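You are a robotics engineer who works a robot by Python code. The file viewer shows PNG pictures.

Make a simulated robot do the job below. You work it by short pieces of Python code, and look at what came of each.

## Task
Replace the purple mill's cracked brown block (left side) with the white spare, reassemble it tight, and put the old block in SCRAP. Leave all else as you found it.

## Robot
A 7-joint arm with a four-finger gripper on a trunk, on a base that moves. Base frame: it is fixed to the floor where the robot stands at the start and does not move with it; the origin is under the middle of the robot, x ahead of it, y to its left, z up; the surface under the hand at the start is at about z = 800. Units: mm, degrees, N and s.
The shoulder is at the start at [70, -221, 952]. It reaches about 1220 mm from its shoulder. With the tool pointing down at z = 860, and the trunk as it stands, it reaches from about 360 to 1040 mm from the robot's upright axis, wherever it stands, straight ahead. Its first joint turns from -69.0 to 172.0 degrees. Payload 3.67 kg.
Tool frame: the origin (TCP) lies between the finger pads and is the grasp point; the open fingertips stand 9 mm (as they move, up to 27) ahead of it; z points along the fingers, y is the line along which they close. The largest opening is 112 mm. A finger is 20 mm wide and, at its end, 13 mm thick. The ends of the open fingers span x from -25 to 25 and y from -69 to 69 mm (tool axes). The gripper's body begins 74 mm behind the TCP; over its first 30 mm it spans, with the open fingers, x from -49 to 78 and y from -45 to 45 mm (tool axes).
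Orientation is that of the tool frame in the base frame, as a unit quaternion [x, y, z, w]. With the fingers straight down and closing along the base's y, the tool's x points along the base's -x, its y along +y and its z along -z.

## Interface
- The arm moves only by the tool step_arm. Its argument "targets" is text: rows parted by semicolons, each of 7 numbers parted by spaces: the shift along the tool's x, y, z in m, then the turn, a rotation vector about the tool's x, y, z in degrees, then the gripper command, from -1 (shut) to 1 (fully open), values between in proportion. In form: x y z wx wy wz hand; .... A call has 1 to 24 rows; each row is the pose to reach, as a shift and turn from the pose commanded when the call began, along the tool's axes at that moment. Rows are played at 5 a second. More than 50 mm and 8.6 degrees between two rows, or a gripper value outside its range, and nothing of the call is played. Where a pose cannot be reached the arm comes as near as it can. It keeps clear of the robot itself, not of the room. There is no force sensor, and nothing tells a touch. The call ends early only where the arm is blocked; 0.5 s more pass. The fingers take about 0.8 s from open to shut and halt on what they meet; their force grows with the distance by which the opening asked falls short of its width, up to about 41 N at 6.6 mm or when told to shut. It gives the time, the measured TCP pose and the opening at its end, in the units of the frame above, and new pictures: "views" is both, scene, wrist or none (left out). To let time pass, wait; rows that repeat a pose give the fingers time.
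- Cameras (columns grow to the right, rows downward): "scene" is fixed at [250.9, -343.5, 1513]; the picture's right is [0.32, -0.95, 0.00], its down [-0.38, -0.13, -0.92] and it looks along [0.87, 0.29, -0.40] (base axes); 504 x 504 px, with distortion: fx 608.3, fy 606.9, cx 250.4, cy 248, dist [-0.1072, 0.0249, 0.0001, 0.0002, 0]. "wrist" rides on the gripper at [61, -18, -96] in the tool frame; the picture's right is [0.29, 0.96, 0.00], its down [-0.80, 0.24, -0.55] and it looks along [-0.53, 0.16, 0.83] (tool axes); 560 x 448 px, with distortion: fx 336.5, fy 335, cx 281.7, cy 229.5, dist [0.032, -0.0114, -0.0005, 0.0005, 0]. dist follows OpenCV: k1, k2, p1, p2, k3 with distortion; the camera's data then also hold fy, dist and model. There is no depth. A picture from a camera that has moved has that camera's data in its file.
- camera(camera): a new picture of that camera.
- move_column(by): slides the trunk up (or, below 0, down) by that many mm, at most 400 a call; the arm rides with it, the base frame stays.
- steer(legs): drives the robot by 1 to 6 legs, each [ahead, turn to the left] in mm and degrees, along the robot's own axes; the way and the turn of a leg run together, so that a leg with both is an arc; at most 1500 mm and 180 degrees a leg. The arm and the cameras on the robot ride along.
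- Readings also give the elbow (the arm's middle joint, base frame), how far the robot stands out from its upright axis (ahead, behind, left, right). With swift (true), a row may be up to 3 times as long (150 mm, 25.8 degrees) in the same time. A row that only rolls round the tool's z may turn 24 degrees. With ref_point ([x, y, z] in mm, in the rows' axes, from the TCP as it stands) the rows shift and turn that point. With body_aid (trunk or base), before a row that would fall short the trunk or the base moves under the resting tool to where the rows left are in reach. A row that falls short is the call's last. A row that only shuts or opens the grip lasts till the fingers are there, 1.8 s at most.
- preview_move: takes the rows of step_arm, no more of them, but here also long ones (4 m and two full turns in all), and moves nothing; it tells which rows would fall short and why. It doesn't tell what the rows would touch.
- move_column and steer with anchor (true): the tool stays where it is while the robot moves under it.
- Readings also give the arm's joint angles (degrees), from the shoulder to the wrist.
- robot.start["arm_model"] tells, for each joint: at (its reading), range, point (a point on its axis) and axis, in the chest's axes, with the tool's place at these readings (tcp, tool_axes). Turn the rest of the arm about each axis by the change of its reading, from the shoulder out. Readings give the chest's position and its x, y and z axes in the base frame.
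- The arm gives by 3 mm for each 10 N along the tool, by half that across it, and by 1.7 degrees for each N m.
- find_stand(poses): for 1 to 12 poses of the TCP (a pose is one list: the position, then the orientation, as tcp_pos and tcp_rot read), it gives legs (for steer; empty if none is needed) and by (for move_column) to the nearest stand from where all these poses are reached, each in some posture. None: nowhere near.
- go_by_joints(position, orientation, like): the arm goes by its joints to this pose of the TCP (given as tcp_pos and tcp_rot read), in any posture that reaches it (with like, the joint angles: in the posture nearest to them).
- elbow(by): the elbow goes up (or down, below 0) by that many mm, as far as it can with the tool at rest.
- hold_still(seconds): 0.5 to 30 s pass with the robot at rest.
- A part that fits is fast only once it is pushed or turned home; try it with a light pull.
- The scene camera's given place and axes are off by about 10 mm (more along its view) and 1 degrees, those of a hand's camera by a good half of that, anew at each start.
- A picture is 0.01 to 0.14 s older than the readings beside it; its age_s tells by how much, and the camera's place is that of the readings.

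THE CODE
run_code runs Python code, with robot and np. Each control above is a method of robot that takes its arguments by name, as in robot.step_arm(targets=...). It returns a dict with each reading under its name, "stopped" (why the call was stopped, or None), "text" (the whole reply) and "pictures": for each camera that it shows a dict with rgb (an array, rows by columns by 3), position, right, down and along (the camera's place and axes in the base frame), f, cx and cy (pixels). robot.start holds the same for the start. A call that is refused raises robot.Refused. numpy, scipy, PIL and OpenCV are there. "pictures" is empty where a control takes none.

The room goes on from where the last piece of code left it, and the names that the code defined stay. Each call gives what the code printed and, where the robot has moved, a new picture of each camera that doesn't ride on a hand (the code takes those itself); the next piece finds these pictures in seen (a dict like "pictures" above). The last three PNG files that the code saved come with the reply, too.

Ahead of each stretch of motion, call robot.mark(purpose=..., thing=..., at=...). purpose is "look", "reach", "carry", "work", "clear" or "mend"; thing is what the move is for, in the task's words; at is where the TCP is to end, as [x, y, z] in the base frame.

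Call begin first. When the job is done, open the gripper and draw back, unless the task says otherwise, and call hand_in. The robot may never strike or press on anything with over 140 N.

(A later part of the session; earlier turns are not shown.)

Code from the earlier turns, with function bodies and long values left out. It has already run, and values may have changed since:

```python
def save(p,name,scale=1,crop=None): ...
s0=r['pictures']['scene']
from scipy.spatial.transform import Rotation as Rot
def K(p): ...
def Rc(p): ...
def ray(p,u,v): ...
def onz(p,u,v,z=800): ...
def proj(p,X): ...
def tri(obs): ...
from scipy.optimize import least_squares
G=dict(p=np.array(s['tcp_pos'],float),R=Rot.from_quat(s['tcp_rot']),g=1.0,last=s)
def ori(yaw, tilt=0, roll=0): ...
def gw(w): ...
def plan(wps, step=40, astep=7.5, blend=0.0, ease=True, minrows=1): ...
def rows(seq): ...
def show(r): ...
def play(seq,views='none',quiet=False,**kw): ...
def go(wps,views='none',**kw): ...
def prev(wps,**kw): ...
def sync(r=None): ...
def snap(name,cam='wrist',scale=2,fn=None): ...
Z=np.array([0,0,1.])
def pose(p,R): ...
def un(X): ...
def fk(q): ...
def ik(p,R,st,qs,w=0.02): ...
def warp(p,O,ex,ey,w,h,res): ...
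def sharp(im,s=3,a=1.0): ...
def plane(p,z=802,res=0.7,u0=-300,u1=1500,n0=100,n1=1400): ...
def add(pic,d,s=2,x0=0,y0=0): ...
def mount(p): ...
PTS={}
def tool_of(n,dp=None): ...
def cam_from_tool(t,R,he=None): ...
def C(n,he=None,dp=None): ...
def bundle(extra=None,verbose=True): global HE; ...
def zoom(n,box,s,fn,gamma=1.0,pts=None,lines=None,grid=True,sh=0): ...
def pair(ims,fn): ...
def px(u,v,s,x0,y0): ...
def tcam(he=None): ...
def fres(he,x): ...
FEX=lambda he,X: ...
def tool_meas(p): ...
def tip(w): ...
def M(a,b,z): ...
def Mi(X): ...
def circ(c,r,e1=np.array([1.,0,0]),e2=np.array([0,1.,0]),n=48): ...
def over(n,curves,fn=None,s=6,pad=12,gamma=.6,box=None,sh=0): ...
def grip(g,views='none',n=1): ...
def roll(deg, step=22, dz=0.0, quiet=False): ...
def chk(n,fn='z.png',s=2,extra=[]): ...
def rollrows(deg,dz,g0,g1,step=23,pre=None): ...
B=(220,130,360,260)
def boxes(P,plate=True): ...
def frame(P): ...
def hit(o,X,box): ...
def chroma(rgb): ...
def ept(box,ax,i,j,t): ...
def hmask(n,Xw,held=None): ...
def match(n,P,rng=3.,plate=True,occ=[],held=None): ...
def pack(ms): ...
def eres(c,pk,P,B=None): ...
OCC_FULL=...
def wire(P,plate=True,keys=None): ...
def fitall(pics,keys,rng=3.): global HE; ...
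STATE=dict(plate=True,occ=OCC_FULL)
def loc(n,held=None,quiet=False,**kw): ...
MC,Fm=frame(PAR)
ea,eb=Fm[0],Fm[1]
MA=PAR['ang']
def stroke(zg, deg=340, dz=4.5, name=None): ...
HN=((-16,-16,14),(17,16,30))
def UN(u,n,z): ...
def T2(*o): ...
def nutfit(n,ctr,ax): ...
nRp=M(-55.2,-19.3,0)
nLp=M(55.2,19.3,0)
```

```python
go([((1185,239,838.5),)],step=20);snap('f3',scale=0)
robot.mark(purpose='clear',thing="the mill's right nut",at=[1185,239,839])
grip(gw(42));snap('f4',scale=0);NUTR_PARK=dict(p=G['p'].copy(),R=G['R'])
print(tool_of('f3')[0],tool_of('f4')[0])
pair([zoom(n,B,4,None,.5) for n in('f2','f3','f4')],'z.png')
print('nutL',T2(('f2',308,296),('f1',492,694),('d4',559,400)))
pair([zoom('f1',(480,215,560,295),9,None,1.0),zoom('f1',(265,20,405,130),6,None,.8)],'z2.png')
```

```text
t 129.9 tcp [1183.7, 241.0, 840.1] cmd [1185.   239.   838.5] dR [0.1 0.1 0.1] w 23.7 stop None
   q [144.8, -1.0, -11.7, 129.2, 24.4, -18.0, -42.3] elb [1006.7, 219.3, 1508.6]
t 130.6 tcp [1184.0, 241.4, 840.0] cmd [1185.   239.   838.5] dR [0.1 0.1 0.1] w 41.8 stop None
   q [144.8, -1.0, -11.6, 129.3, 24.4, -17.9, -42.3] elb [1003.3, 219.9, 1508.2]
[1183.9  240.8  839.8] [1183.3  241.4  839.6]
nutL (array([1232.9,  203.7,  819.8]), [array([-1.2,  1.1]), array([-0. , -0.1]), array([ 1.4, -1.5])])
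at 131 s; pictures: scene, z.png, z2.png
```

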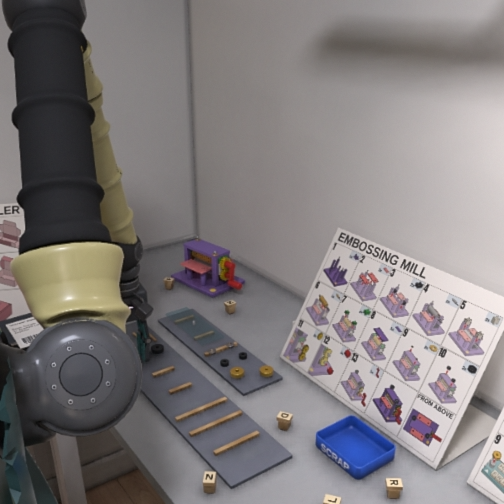

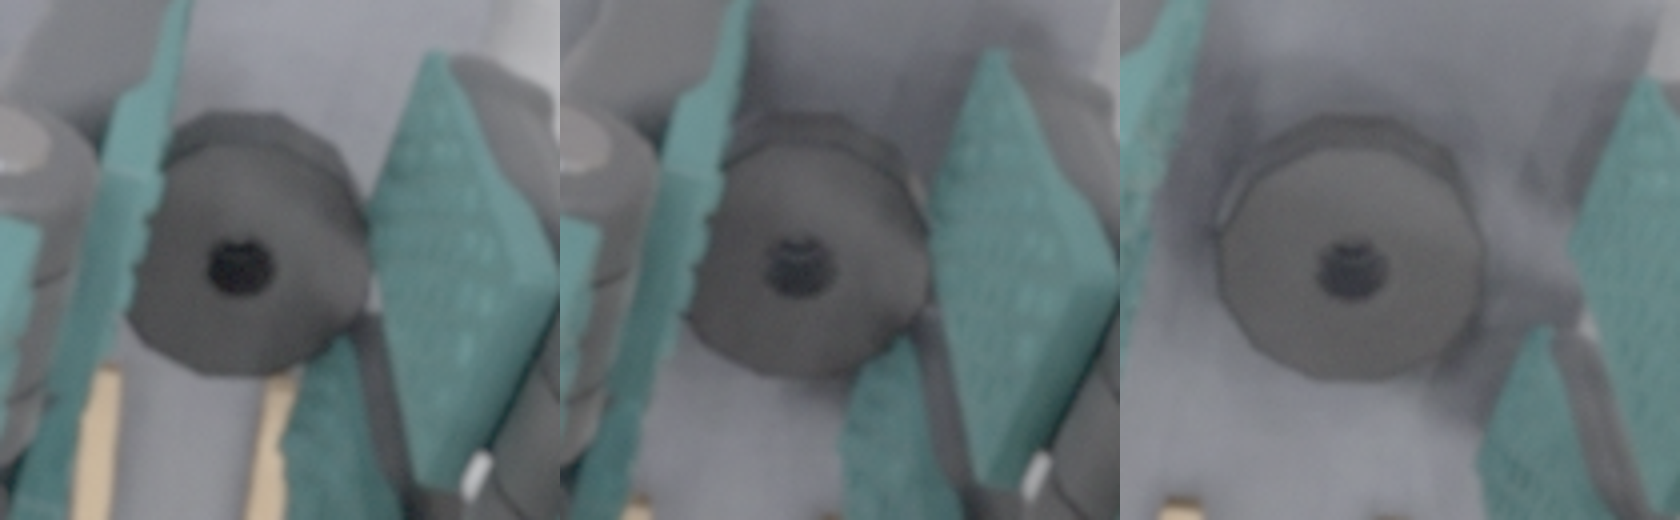

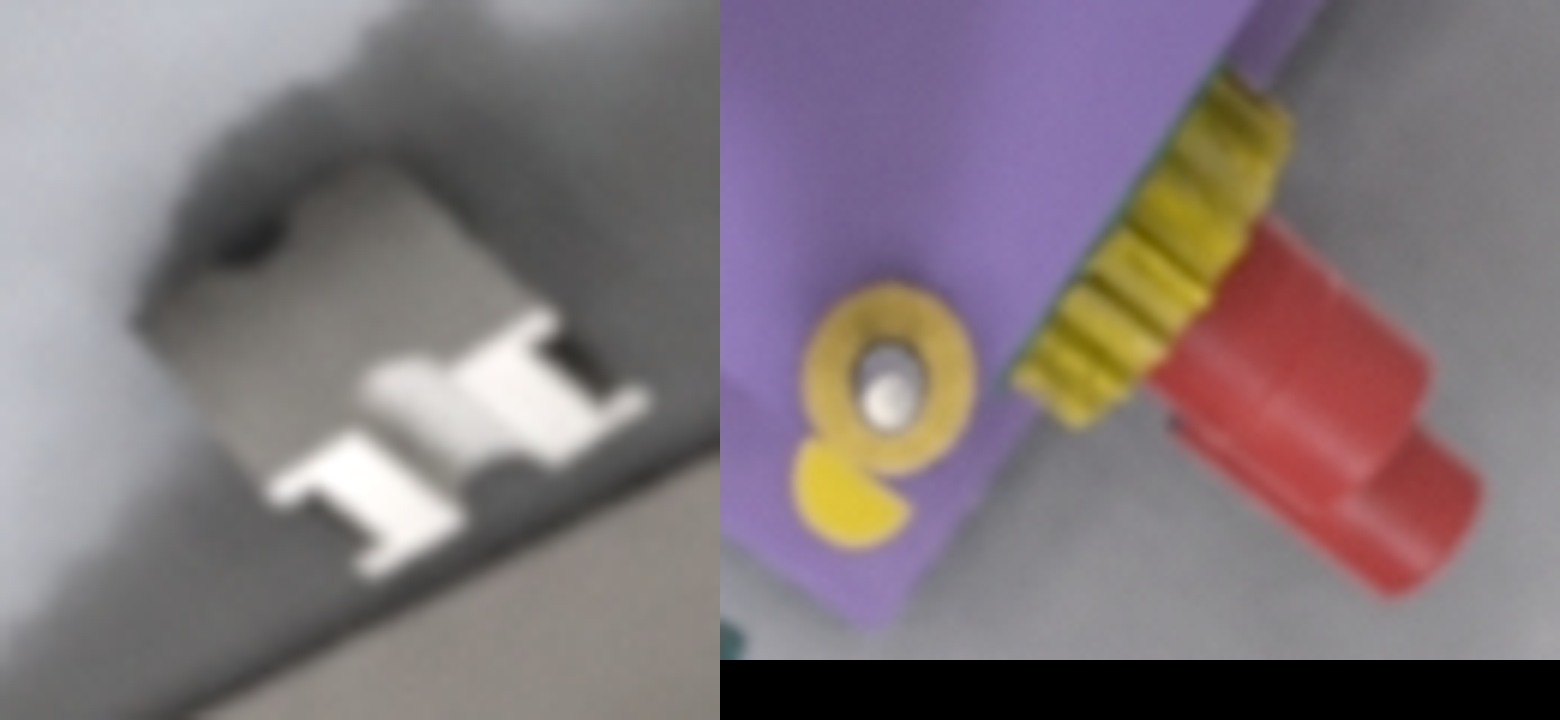

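```python
pair([zoom('s0',(85,300,215,410),8,None,1.0)],'z.png')
pair([zoom('s0',(160,225,260,325),9,None,.8)],'z2.png')
```

```text
at 131 s; pictures: z.png, z2.png
```

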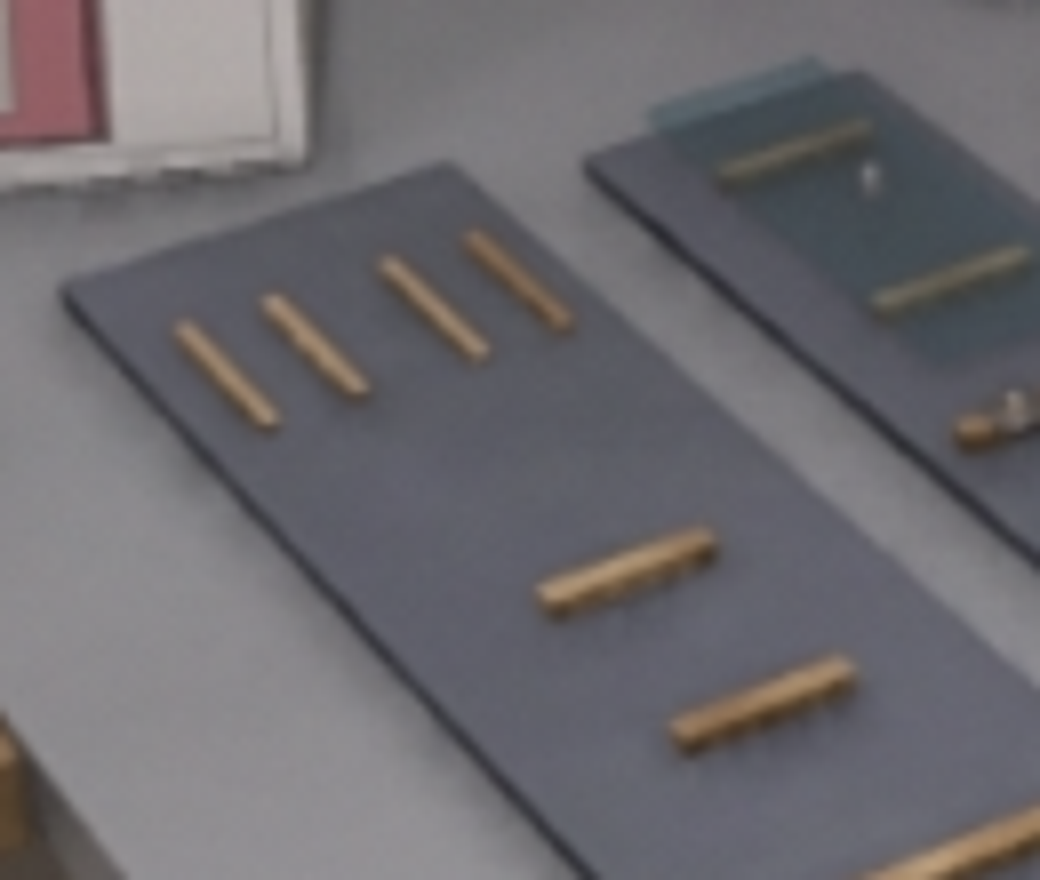

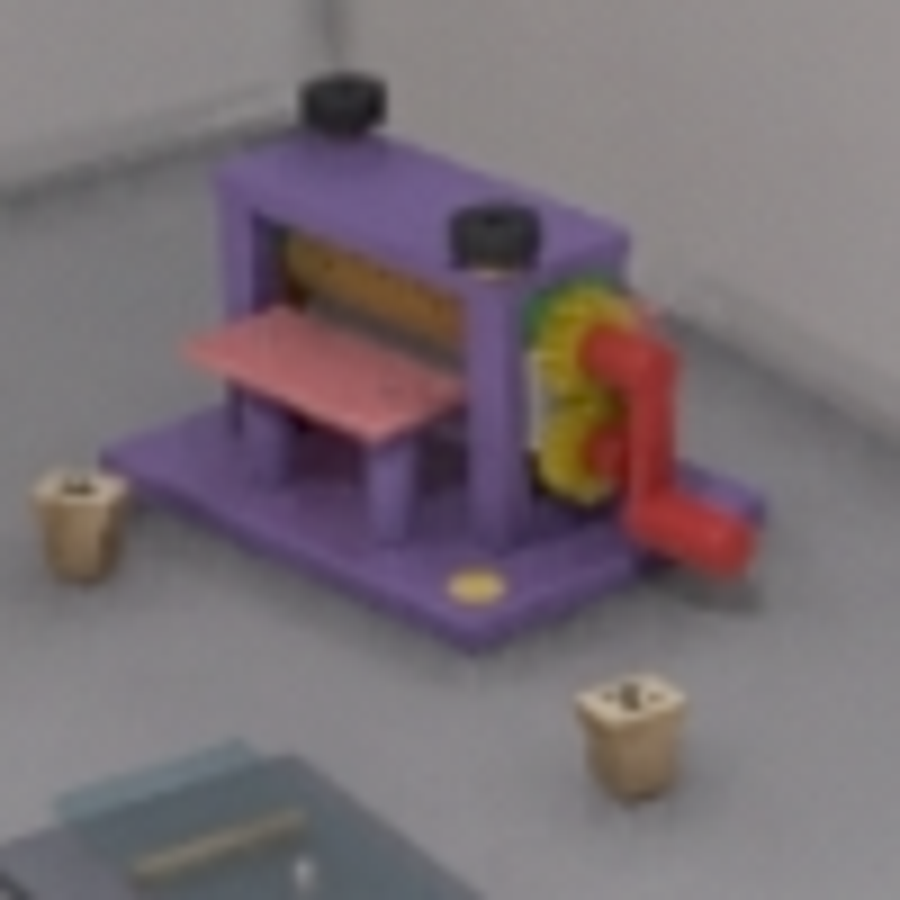

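```python
Dpt=onz(C('a1'),445.7,105.7,826);Rpt=onz(C('a1'),264.7,54.7,826);mB3=onz(C('a1'),420.3,45.3,806);mA3=onz(C('a1'),462.7,164.3,806)
cor=[(PTS['dot'],px(477,586,9,160,225)),(PTS['P'],px(80,487,9,160,225)),(onz(C('a3'),296.7,130.3,826),px(630,697,9,160,225)),(M(42.2,-57.2,858.6),px(183,350,9,160,225)),(M(-42.2,-57.2,858.6),px(376,436,9,160,225)),(nLp+916*Z,px(343,85,9,160,225)),(nRp+916*Z,px(496,216,9,160,225)),
(np.array([1348.6,306.2,805.5]),px(447,160,8,85,300)),(np.array([1305.8,276.1,810.6]),px(470,232,8,85,300)),(Dpt,(284.5,416)),(Rpt,(394,483)),(mB3,(290.5,456.5)),(mA3,(281.5,377))]
def scam(x):
    Rm=Rot.from_rotvec(x[3:],degrees=True).as_matrix()@Rc(s0);d=dict(s0);d.update(position=s0['position']+x[:3],right=Rm[:,0],down=Rm[:,1],along=Rm[:,2]);return d
r=least_squares(lambda x:np.r_[x[:3]/12,x[3:]/1,(proj(scam(x),[c[0] for c in cor])-np.array([c[1] for c in cor])).ravel()/.6],np.zeros(6),loss='soft_l1');SX=r.x;SC=scam(SX);print(SX,r.fun[6:]*.6)
for q in[(543,595),(712,537),(676,730),(850,665)]: print(un(onz(SC,*px(*q,8,85,300),813)))
print('wood',un(onz(SC,87.5,395,801)),'mailer top',un(onz(SC,115,197,1056)),onz(SC,115,197,1056),'mill sheet top',un(onz(SC,339,229,1056)))
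c=C('f2');print(un(onz(c,536,86,801)))
```

```text
[-4.8 -5.3 -6.2  0.7 -1.   0.5] [ 0.1 -0.1 -0.1  0.1 -0.2  0.5  0.1 -0.6 -0.4 -0.9  0.2 -0.1  0.1  0.1  0.1  0.4 -0.2  0.2 -0.4 -0.  -0.3  0.1  0.7 -0.9  0.7  1.1]
[811.9 827.6 813. ]
[810.5 874.9 813. ]
[742.2 827.8 813. ]
[741.4 875.5 813. ]
wood [835.6 698.  801. ] mailer top [1221.6  949.6 1056. ] [1486.3  430.1 1056. ] mill sheet top [ 731.7 1240.2 1056. ]
[842.9 701.7 801. ]
at 131 s; pictures: none, as the robot has not moved
```

```python
robot.mark(purpose='reach',thing="the mill's top plate",at=[float(MC[0]),float(MC[1]),917])
go([((1187,238,885),ori(46)),((1290,205,975),ori(52)),(MC+np.array([-25,-8,985]),ori(MA),gw(72)),(MC+950*Z,ori(MA),gw(72))],blend=1.2,step=42)
snap('g1',scale=0);loc('g1');chk('g1','g1.png')
```

```text
t 134.2 tcp [1606.1, 240.5, 948.7] cmd [1607.   242.4  950. ] dR [-0.1  0.1  0.1] w 71.9 stop None
   q [124.6, 13.5, -19.4, 61.7, 9.5, -62.5, -55.3] elb [1170.4, 169.5, 1359.4]
g1 pts 109 med 0.2 tcp [1606.4  241.2  948.6] mill [ -1.3  -0.  948.6] err [-0.6 -1.2 -1.4] rot [-0.2 -0.1 -0.1] sd [0.1 0.2 0.2]
at 134 s; pictures: scene, g1.png
```

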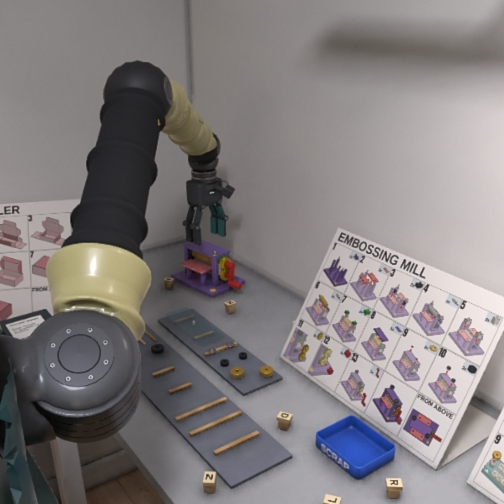

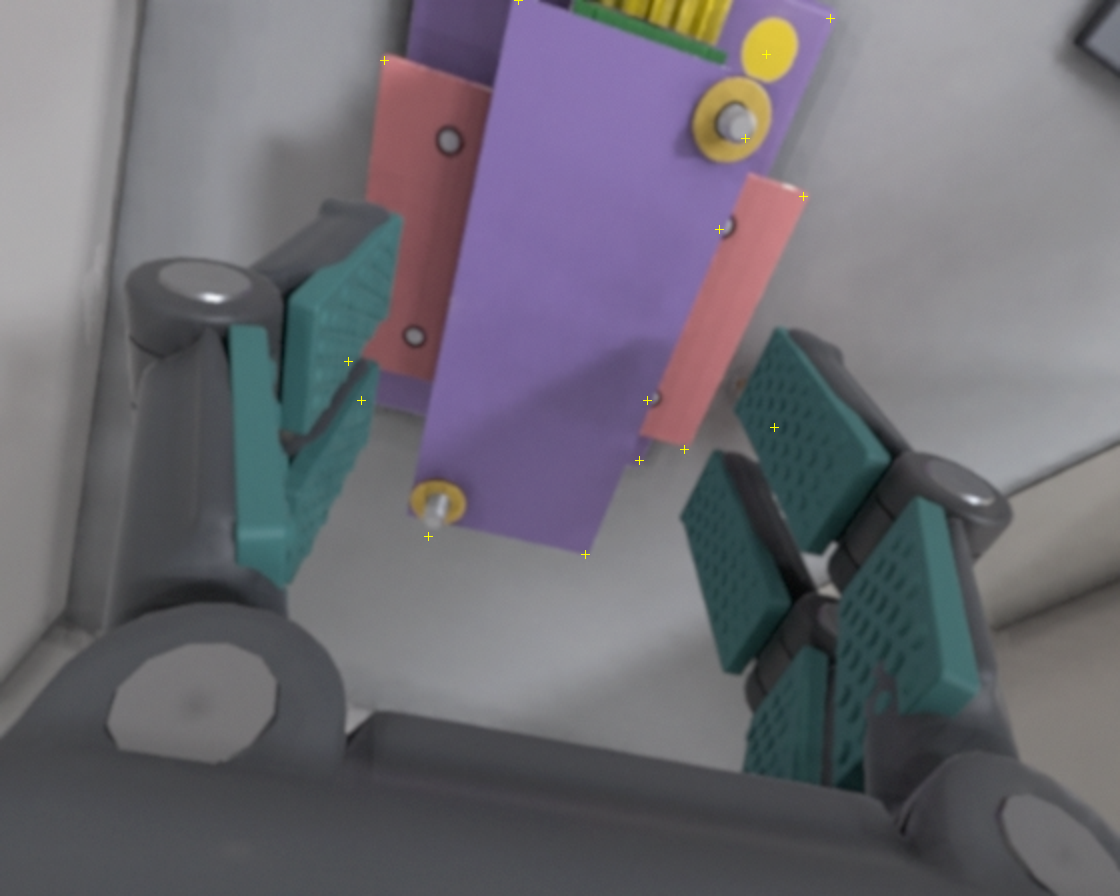

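```python
go([(MC+np.array([.5,1.,917.3]),ori(MA+.1),gw(66))],step=20);snap('g2',scale=0);loc('g2')
def stud(c): return [circ(c+901.5*Z,8),circ(c+901.5*Z,3.5),circ(c+908*Z,3),circ(c+910*Z,2.2)]
pair([over('g2',stud(nRp),s=8,gamma=.9),over('g2',stud(nLp),s=8,gamma=.9),over('g1',stud(nLp),s=8,gamma=.9)],'z.png')
```

```text
t 135.2 tcp [1606.8, 243.0, 916.7] cmd [1607.5  243.4  917.3] dR [-0.1  0.1  0.2] w 66.1 stop None
   q [122.6, 13.9, -18.6, 61.9, 9.6, -60.4, -55.3] elb [1181.7, 174.0, 1346.6]
g2 pts 66 med 0.1 tcp [1607.   243.2  916.2] mill [  0.7  -0.3 916.2] err [-0.4 -0.2 -1.1] rot [-0.3  0.1 -0.3] sd [0.1 0.1 0.1]
at 135 s; pictures: scene, z.png
```

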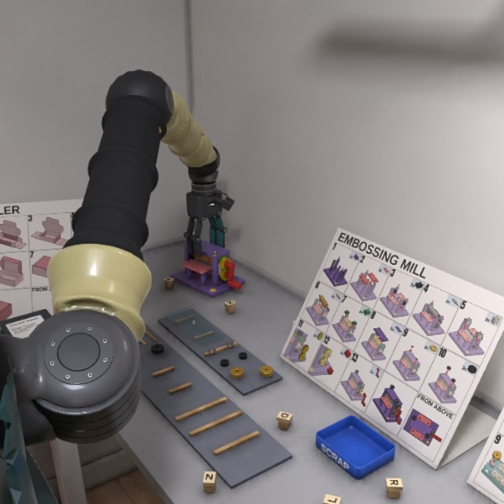

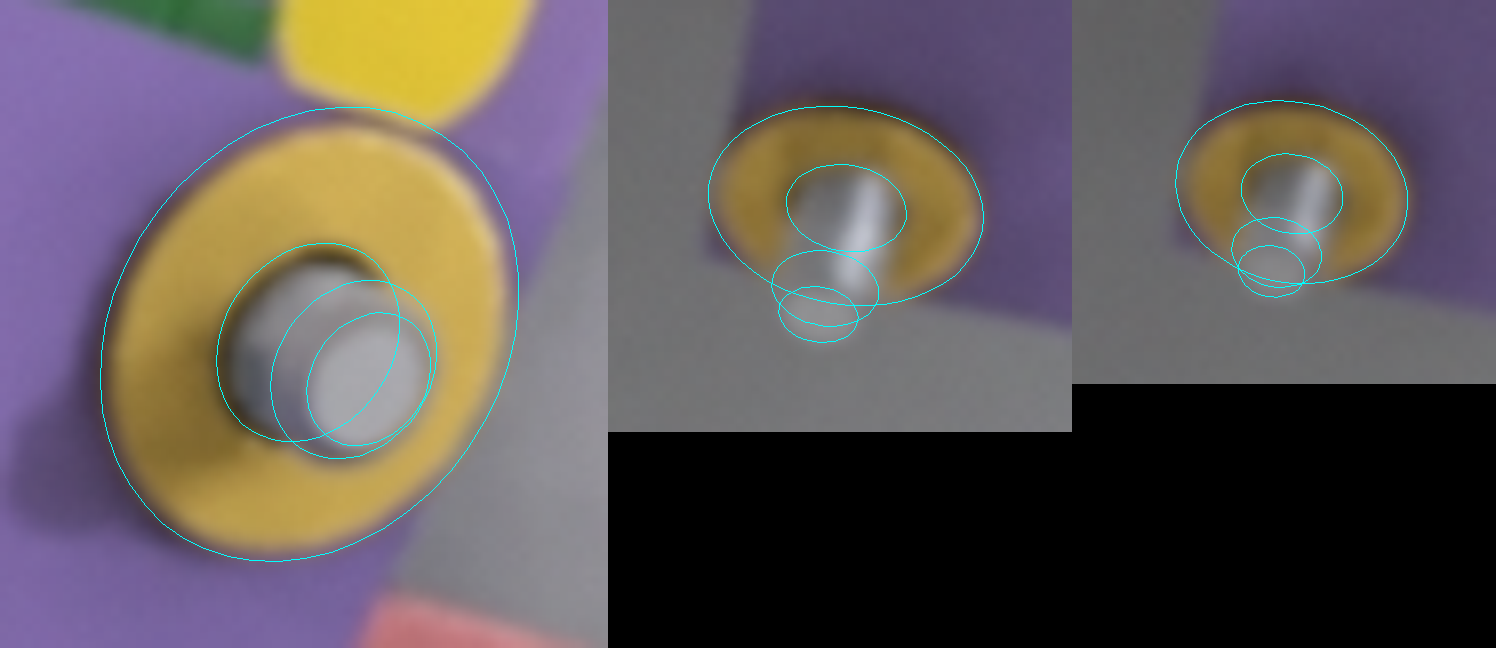

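```python
grip(-1);snap('g3',scale=0);loc('g3');PL_GRIP=dict(p=G['p'].copy(),R=G['R'])
robot.mark(purpose='carry',thing="the mill's top plate with its washers",at=[1145,128,836])
go([(G['p']+24*Z,)],step=5);snap('g4',scale=0)
STATE=dict(plate=False,occ=OCC_FULL[2:]+[((45,9,890),(65,29,914)),((-65,-29,890),(-45,-9,914))])
HP=((-66,-30,13),(66,30,24));loc('g4',held=HP)
chk('g4','g4.png')
pair([zoom(n,(360,20,450,120),6,None,.9) for n in('g3','g4')]+[zoom(n,(185,255,245,315),6,None,.7) for n in('g3','g4')],'z.png')
```

```text
t 136.5 tcp [1606.4, 243.7, 918.5] cmd [1607.5  243.4  917.3] dR [-0.2  0.1  0.2] w 54.1 stop None
   q [122.6, 13.9, -18.6, 61.8, 9.6, -60.5, -55.3] elb [1177.6, 169.1, 1342.6]
g3 pts 57 med 0.14 tcp [1607.6  243.7  916.6] mill [  1.4  -0.  916.6] err [ 0.1  0.2 -0.7] rot [-0.2  0.3 -0.2] sd [0.1 0.1 0.1]
t 138.0 tcp [1607.1, 243.0, 939.9] cmd [1607.5  243.4  941.3] dR [-0.3 -0.   0.2] w 54.1 stop None
   q [123.9, 13.8, -18.8, 61.4, 9.2, -62.2, -55.0] elb [1171.6, 167.2, 1354.1]
g4 pts 23 med 0.09 tcp [1607.4  243.4  940.1] mill [  1.1  -0.1 940.1] err [-0.1 -0.  -1.2] rot [ 0.   0.2 -0.2] sd [0.3 0.3 0.4]
at 138 s; pictures: scene, g4.png, z.png
```

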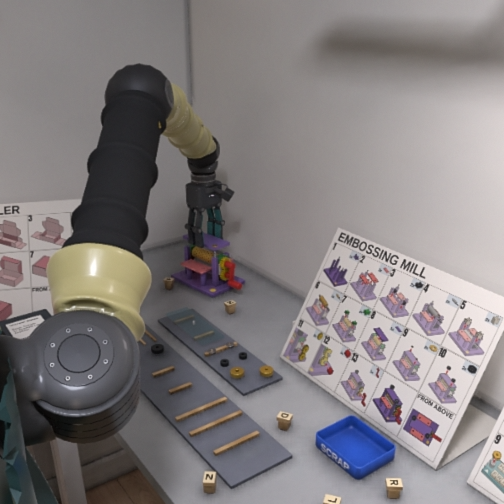

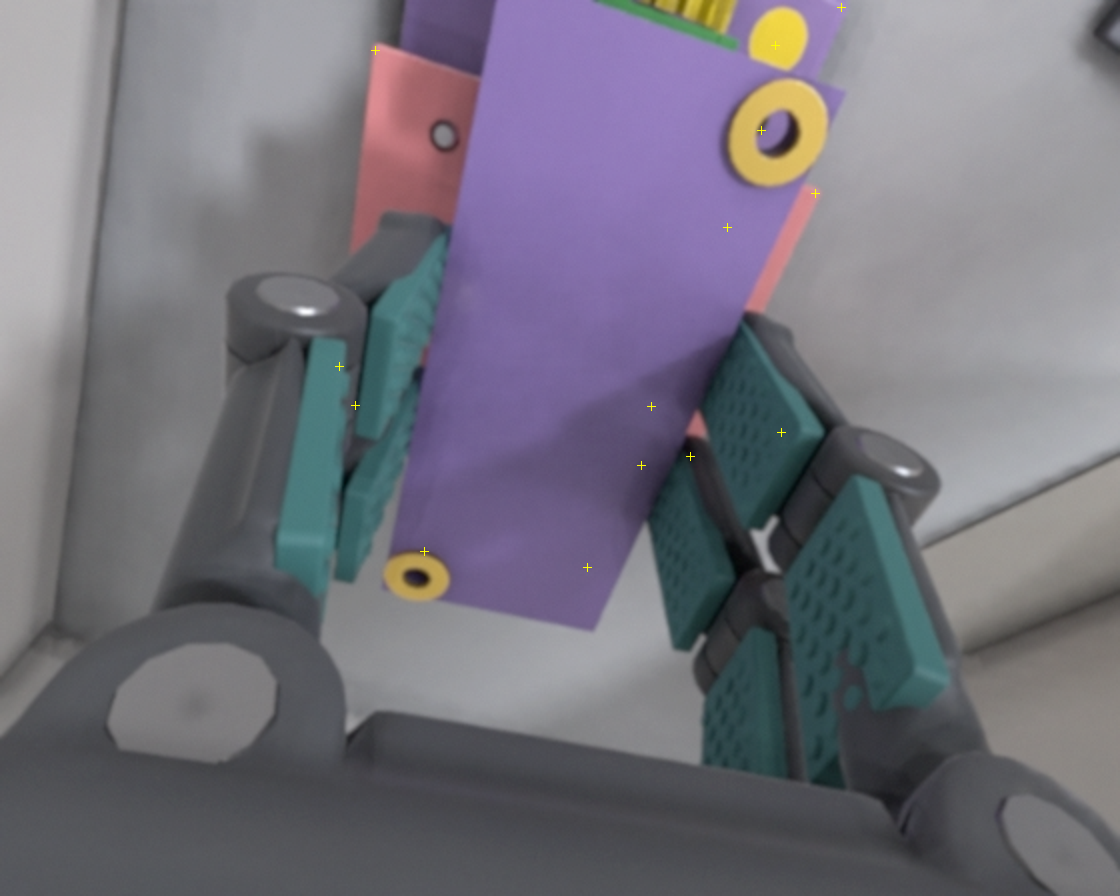

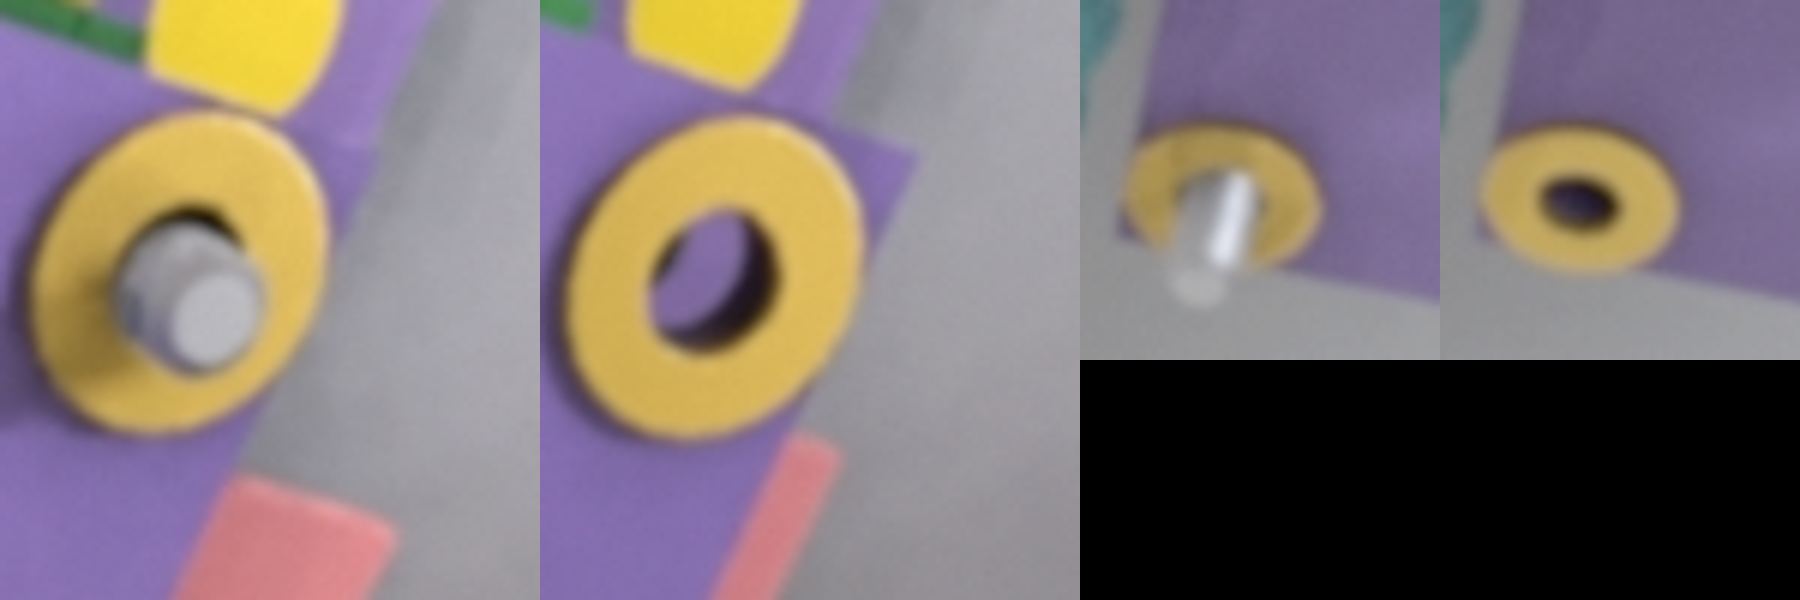

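```python
def soft(wps,step=28,astep=6,blend=1.5,ramp=3):
    # like plan, with longer ramps
    fine=plan(wps,step=step/10,astep=astep/10,blend=blend*10,ease=False);N=len(fine)
    n=int(np.ceil(N/10+ramp));v=np.minimum(1,np.minimum((np.arange(n)+1)/(ramp+1),(n-np.arange(n))/(ramp+1)))
    idx=np.clip(np.round(np.cumsum(v)/v.sum()*N).astype(int)-1,0,N-1);return [fine[i] for i in idx]
seq=soft([(M(0,-15,958),),(M(-90,-120,950),ori(60)),(UN(800,915,890),ori(54))],step=32);print(len(seq))
play(seq);snap('g5')
```

```text
17
t 141.7 tcp [1210.2, 109.2, 890.8] cmd [1210.5  109.4  890. ] dR [-0.2 -0.1 -0. ] w 54.1 stop None
   q [153.2, 8.2, -24.6, 131.4, 11.6, -21.5, -55.3] elb [1001.8, 109.9, 1544.8]
at 142 s; pictures: scene, g5.png
```

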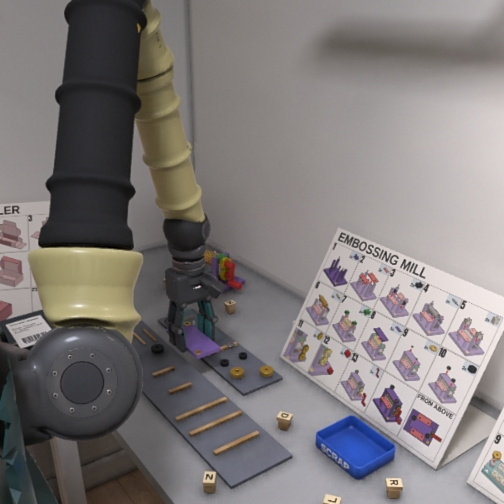

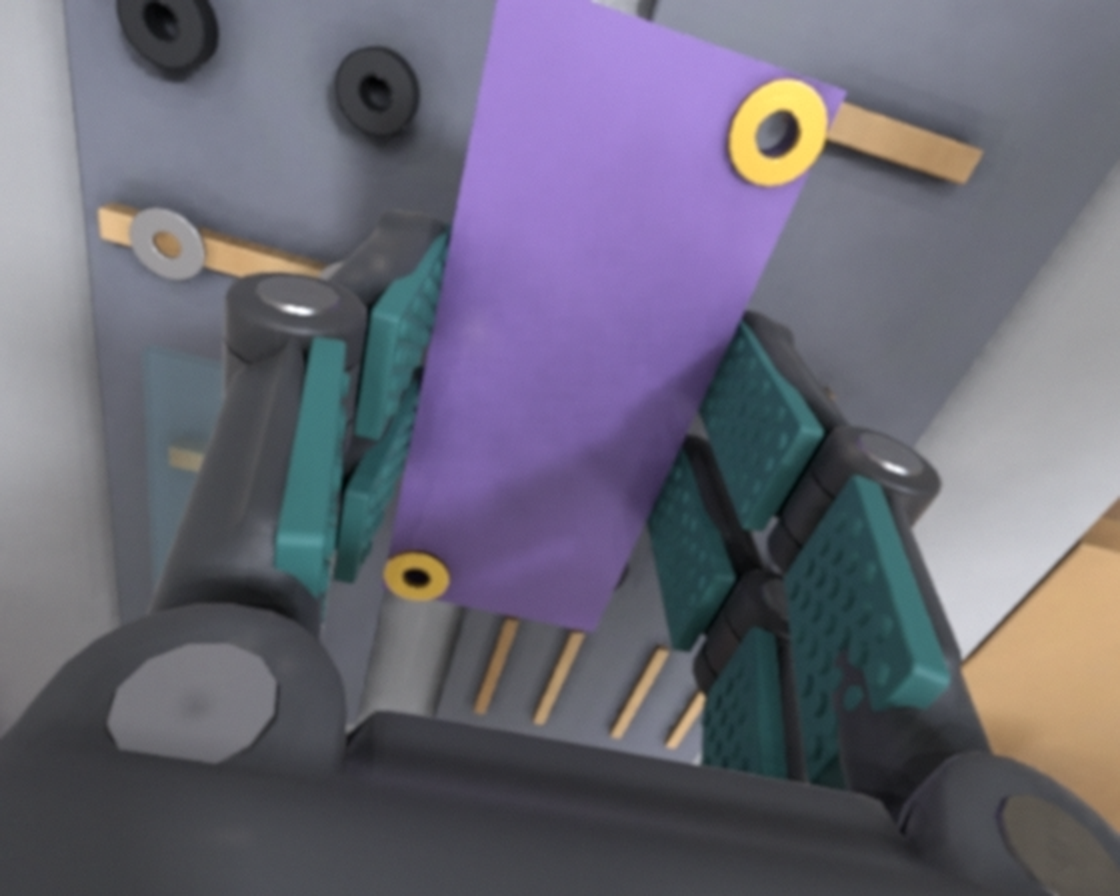

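```python
X,e=tri([(C('g5'),487,83.3),(SC,*px(674,731,8,85,300))]);print(un(X),e)
X,e=T2(('g5',480,712),('d2',485,537),('a3',1070,189));print(un(X),e)
X,e=T2(('g5',539,723),('d2',555,545));print(un(X),e)
X,e=T2(('g5',617,737),('f2',479,596));print(un(X),e)
X,e=T2(('g5',672,748),('f2',557,602));print(un(X),e)
```

```text
[741.2 827.  813.5] [array([0.1, 0.3]), array([0.1, 0.1])]
[992.5 894.1 809.3] [array([ 0.8, -0.1]), array([-0.5,  0.1]), array([-0.4,  0.2])]
[993.4 867.6 808.9] [array([ 0.4, -0.2]), array([-0.5,  0.2])]
[992.3 832.  809.9] [array([ 0., -0.]), array([-0.,  0.])]
[991.6 805.8 810.6] [array([ 0.2, -0.4]), array([-0.3,  0.5])]
at 142 s; pictures: none, as the robot has not moved
```

```python
seq=soft([(UN(777,851.5,862),),(UN(777,851.5,835),)],step=20,blend=.8,ramp=2);seq+=[];print(len(seq))
play(seq);snap('g6',scale=0)
robot.mark(purpose='clear',thing="the mill's top plate",at=[1146,128,835])
grip(gw(68));snap('g7');PL_PARK=dict(p=G['p'].copy(),R=G['R']);print(tool_of('g6')[0],tool_of('g7')[0])
pair([zoom(n,(360,20,450,120),6,None,.9) for n in('g6','g7')]+[zoom(n,(185,255,245,315),6,None,.7) for n in('g6','g7')],'z.png')
```

```text
8
t 143.6 tcp [1146.1, 127.5, 838.2] cmd [1145.6  128.1  835. ] dR [-0.3 -0.  -0. ] w 54.1 stop None
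   q [149.3, 9.0, -19.5, 138.7, 14.6, -10.1, -54.6] elb [1030.8, 119.4, 1525.2]
t 144.5 tcp [1144.7, 127.6, 833.6] cmd [1145.6  128.1  835. ] dR [-0.3  0.1 -0.1] w 67.8 stop None
   q [149.0, 9.2, -19.4, 138.7, 14.6, -9.7, -54.6] elb [1032.0, 120.6, 1524.3]
[1145.9  127.8  837.3] [1145.   128.2  834.2]
at 145 s; pictures: scene, g7.png, z.png
```

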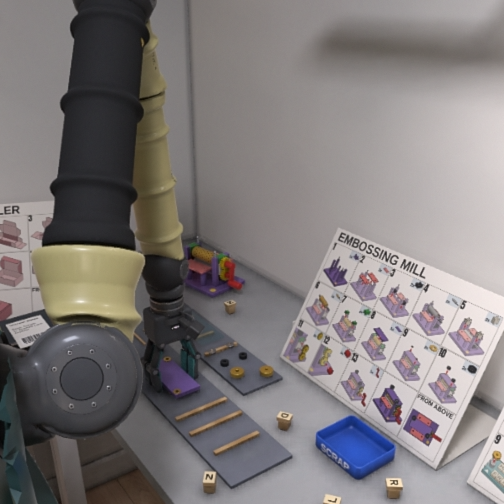

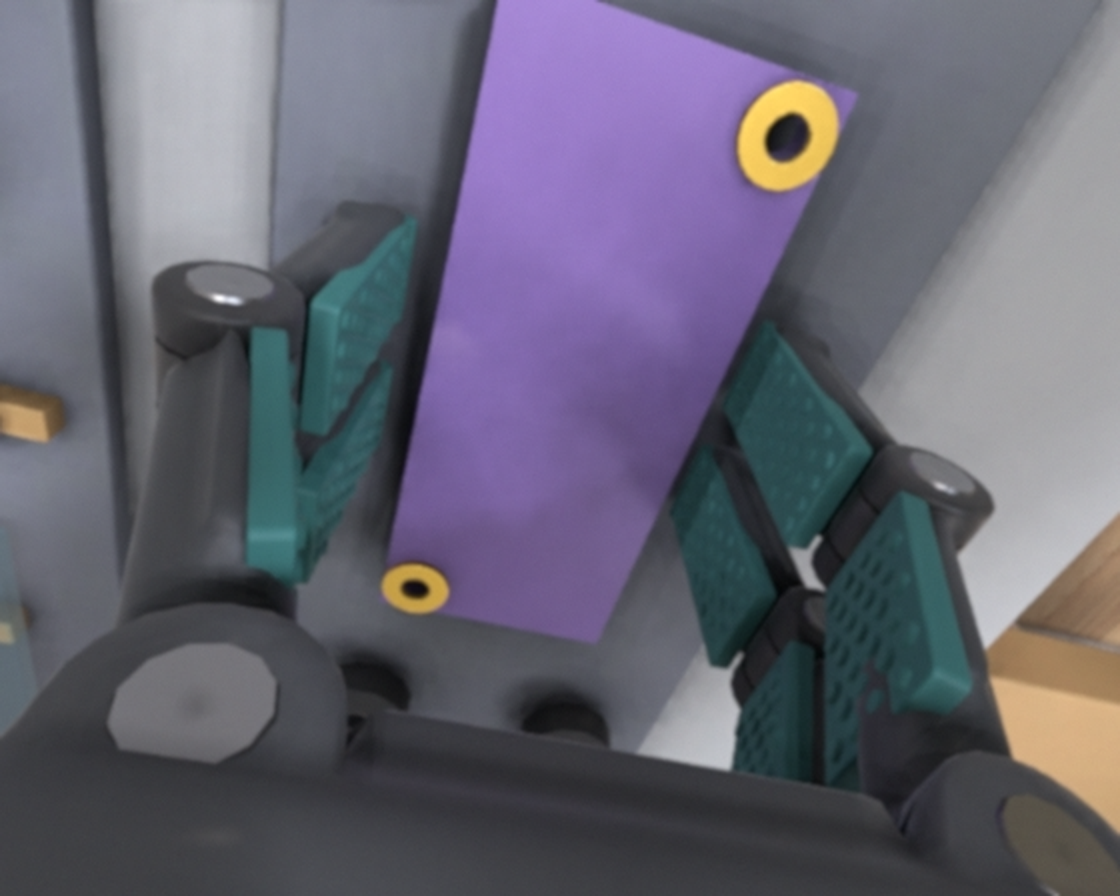

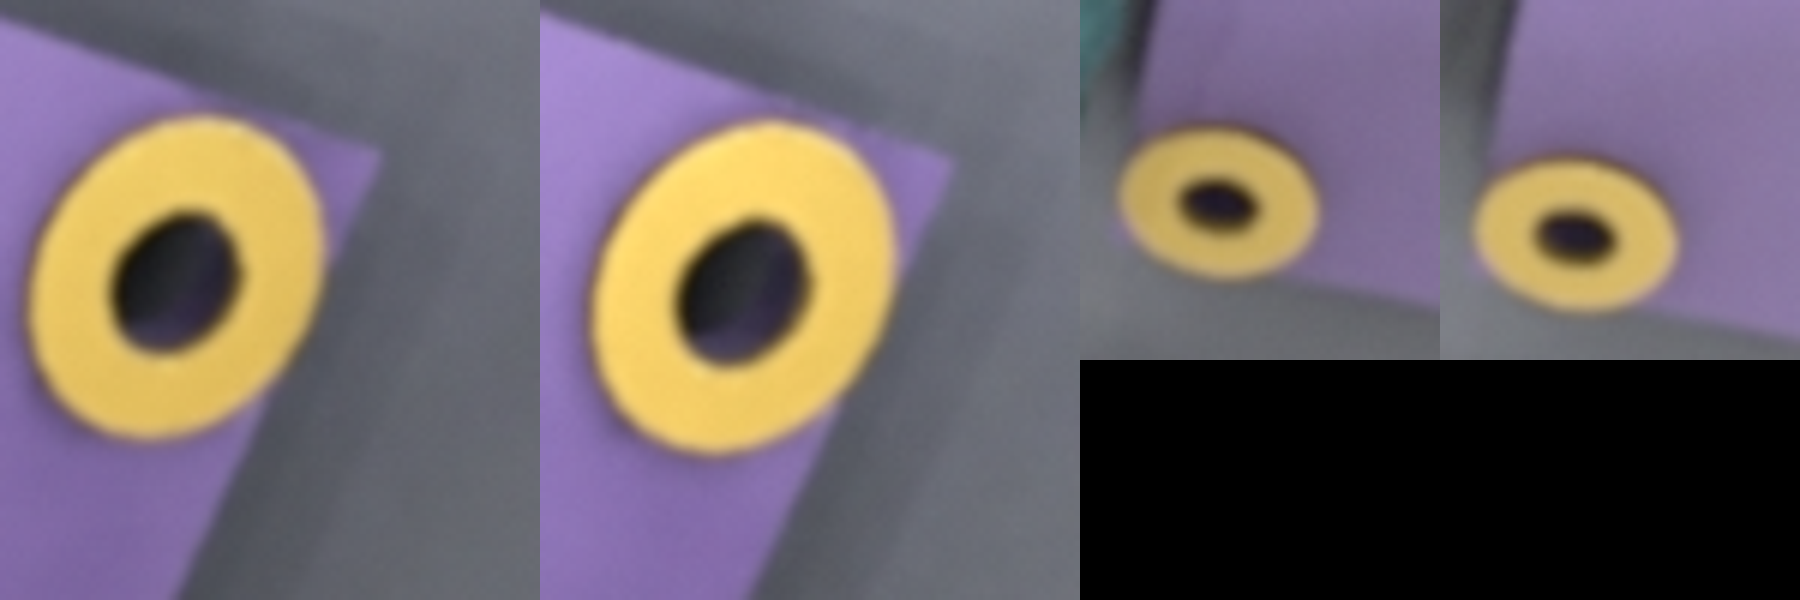

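```python
robot.mark(purpose='reach',thing="the mill's green blocks",at=[float(x) for x in M(-55,0,915)])
YF=MA-90
go([(UN(779,853,880),ori(53)),(UN(860,930,950),ori(30)),(M(-30,-30,955),ori(YF),gw(60))],blend=1.2,step=42)
snap('h1',scale=0);loc('h1');zoom('h1',(0,0,560,448),2,'h1.png',.8)
```

```text
t 147.7 tcp [1566.8, 229.5, 956.9] cmd [1566.9  228.5  955. ] dR [ 0.1  0.2 -0.2] w 59.9 stop None
   q [122.6, 0.2, -40.5, 71.2, 37.2, -64.4, 17.7] elb [1121.8, 268.7, 1358.2]
h1 pts 156 med 0.2 tcp [1566.2  229.2  955.4] mill [-29.7 -30.9 955.4] err [-0.7  0.7  0.4] rot [-0.2  0.   0.1] sd [0.2 0.2 0.2]
at 148 s; pictures: scene, h1.png
```

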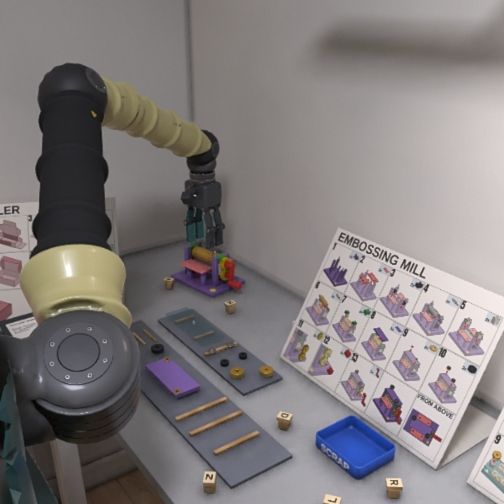

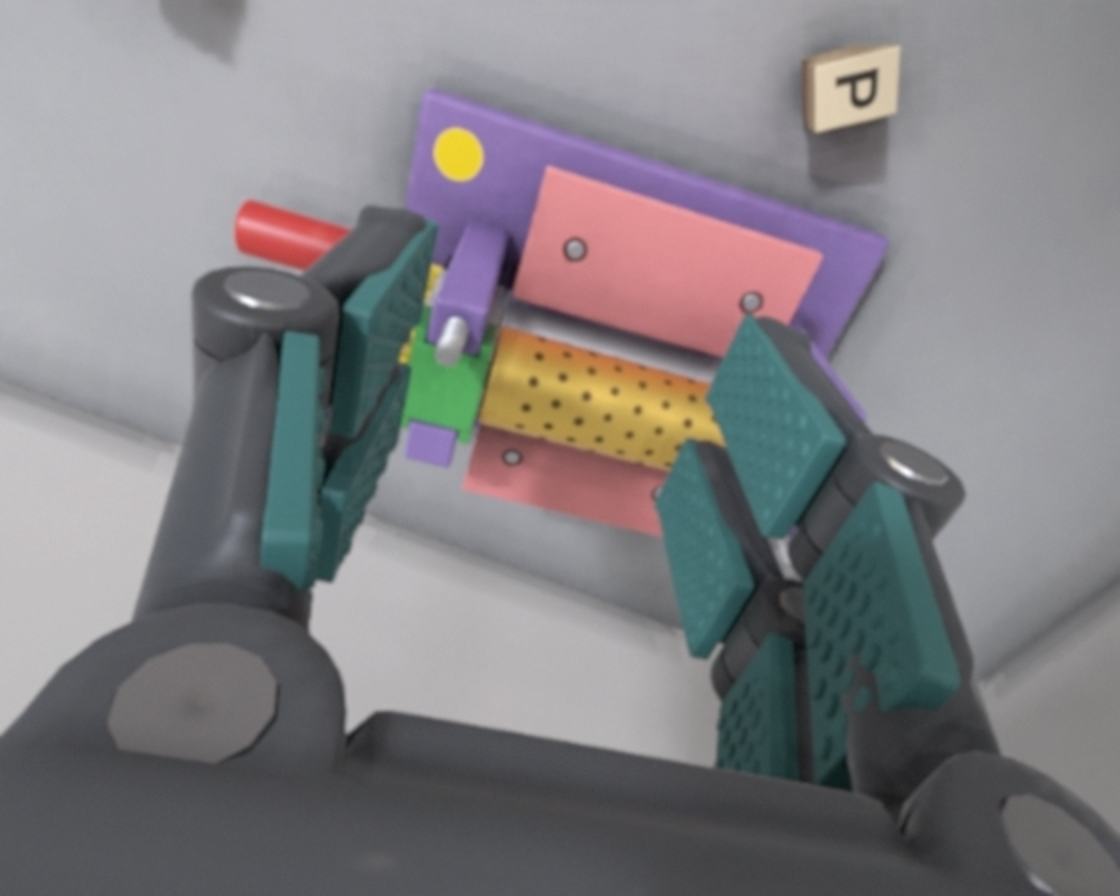

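```python
def mcirc(a,z,r,b=0): return circ(M(a,b,z),r,eb,Z)
def mpoly(P): return np.array([M(*q) for q in P+[P[0]]])
def Hs(a0,z,t=10.3,g=7.3,w=17,c=11.4): return mpoly([(a0+x,y,z) for x,y in[(-t,-w),(-g,-w),(-g,-c),(g,-c),(g,-w),(t,-w),(t,w),(g,w),(g,c),(-g,c),(-g,w),(-t,w)]])
cv=[Hs(-55,892.5),mcirc(-44,874,15)]+[mpoly([(a,b,893.6) for a,b in[(-48.3,s*12),(-61.7,s*12),(-61.7,s*25.7),(-48.3,s*25.7)]]) for s in(-1,1)]
pair([over('h1',cv,s=8,gamma=.9,box=(190,130,290,250)),zoom('h1',(190,130,290,250),8,None,.9,sh=1)],'z.png')
def gear(za): return [mcirc(-66.5,za,17),mcirc(-75.5,za,17)]
pair([over('b1',gear(873),s=7,gamma=.9,box=(190,25,310,150)),over('f1',gear(873),s=7,gamma=.9,box=(290,10,400,135))],'z2.png')
pair([over('a3',gear(873)+gear(843)+[Hs(-55,892.5)],s=9,gamma=.7,box=(250,160,330,260)),over('c3',[Hs(55,892.5),Hs(55,873),Hs(55,843)],s=7,gamma=.7,box=(200,75,310,175))],'z3.png')
```

```text
at 148 s; pictures: z.png, z2.png, z3.png
```

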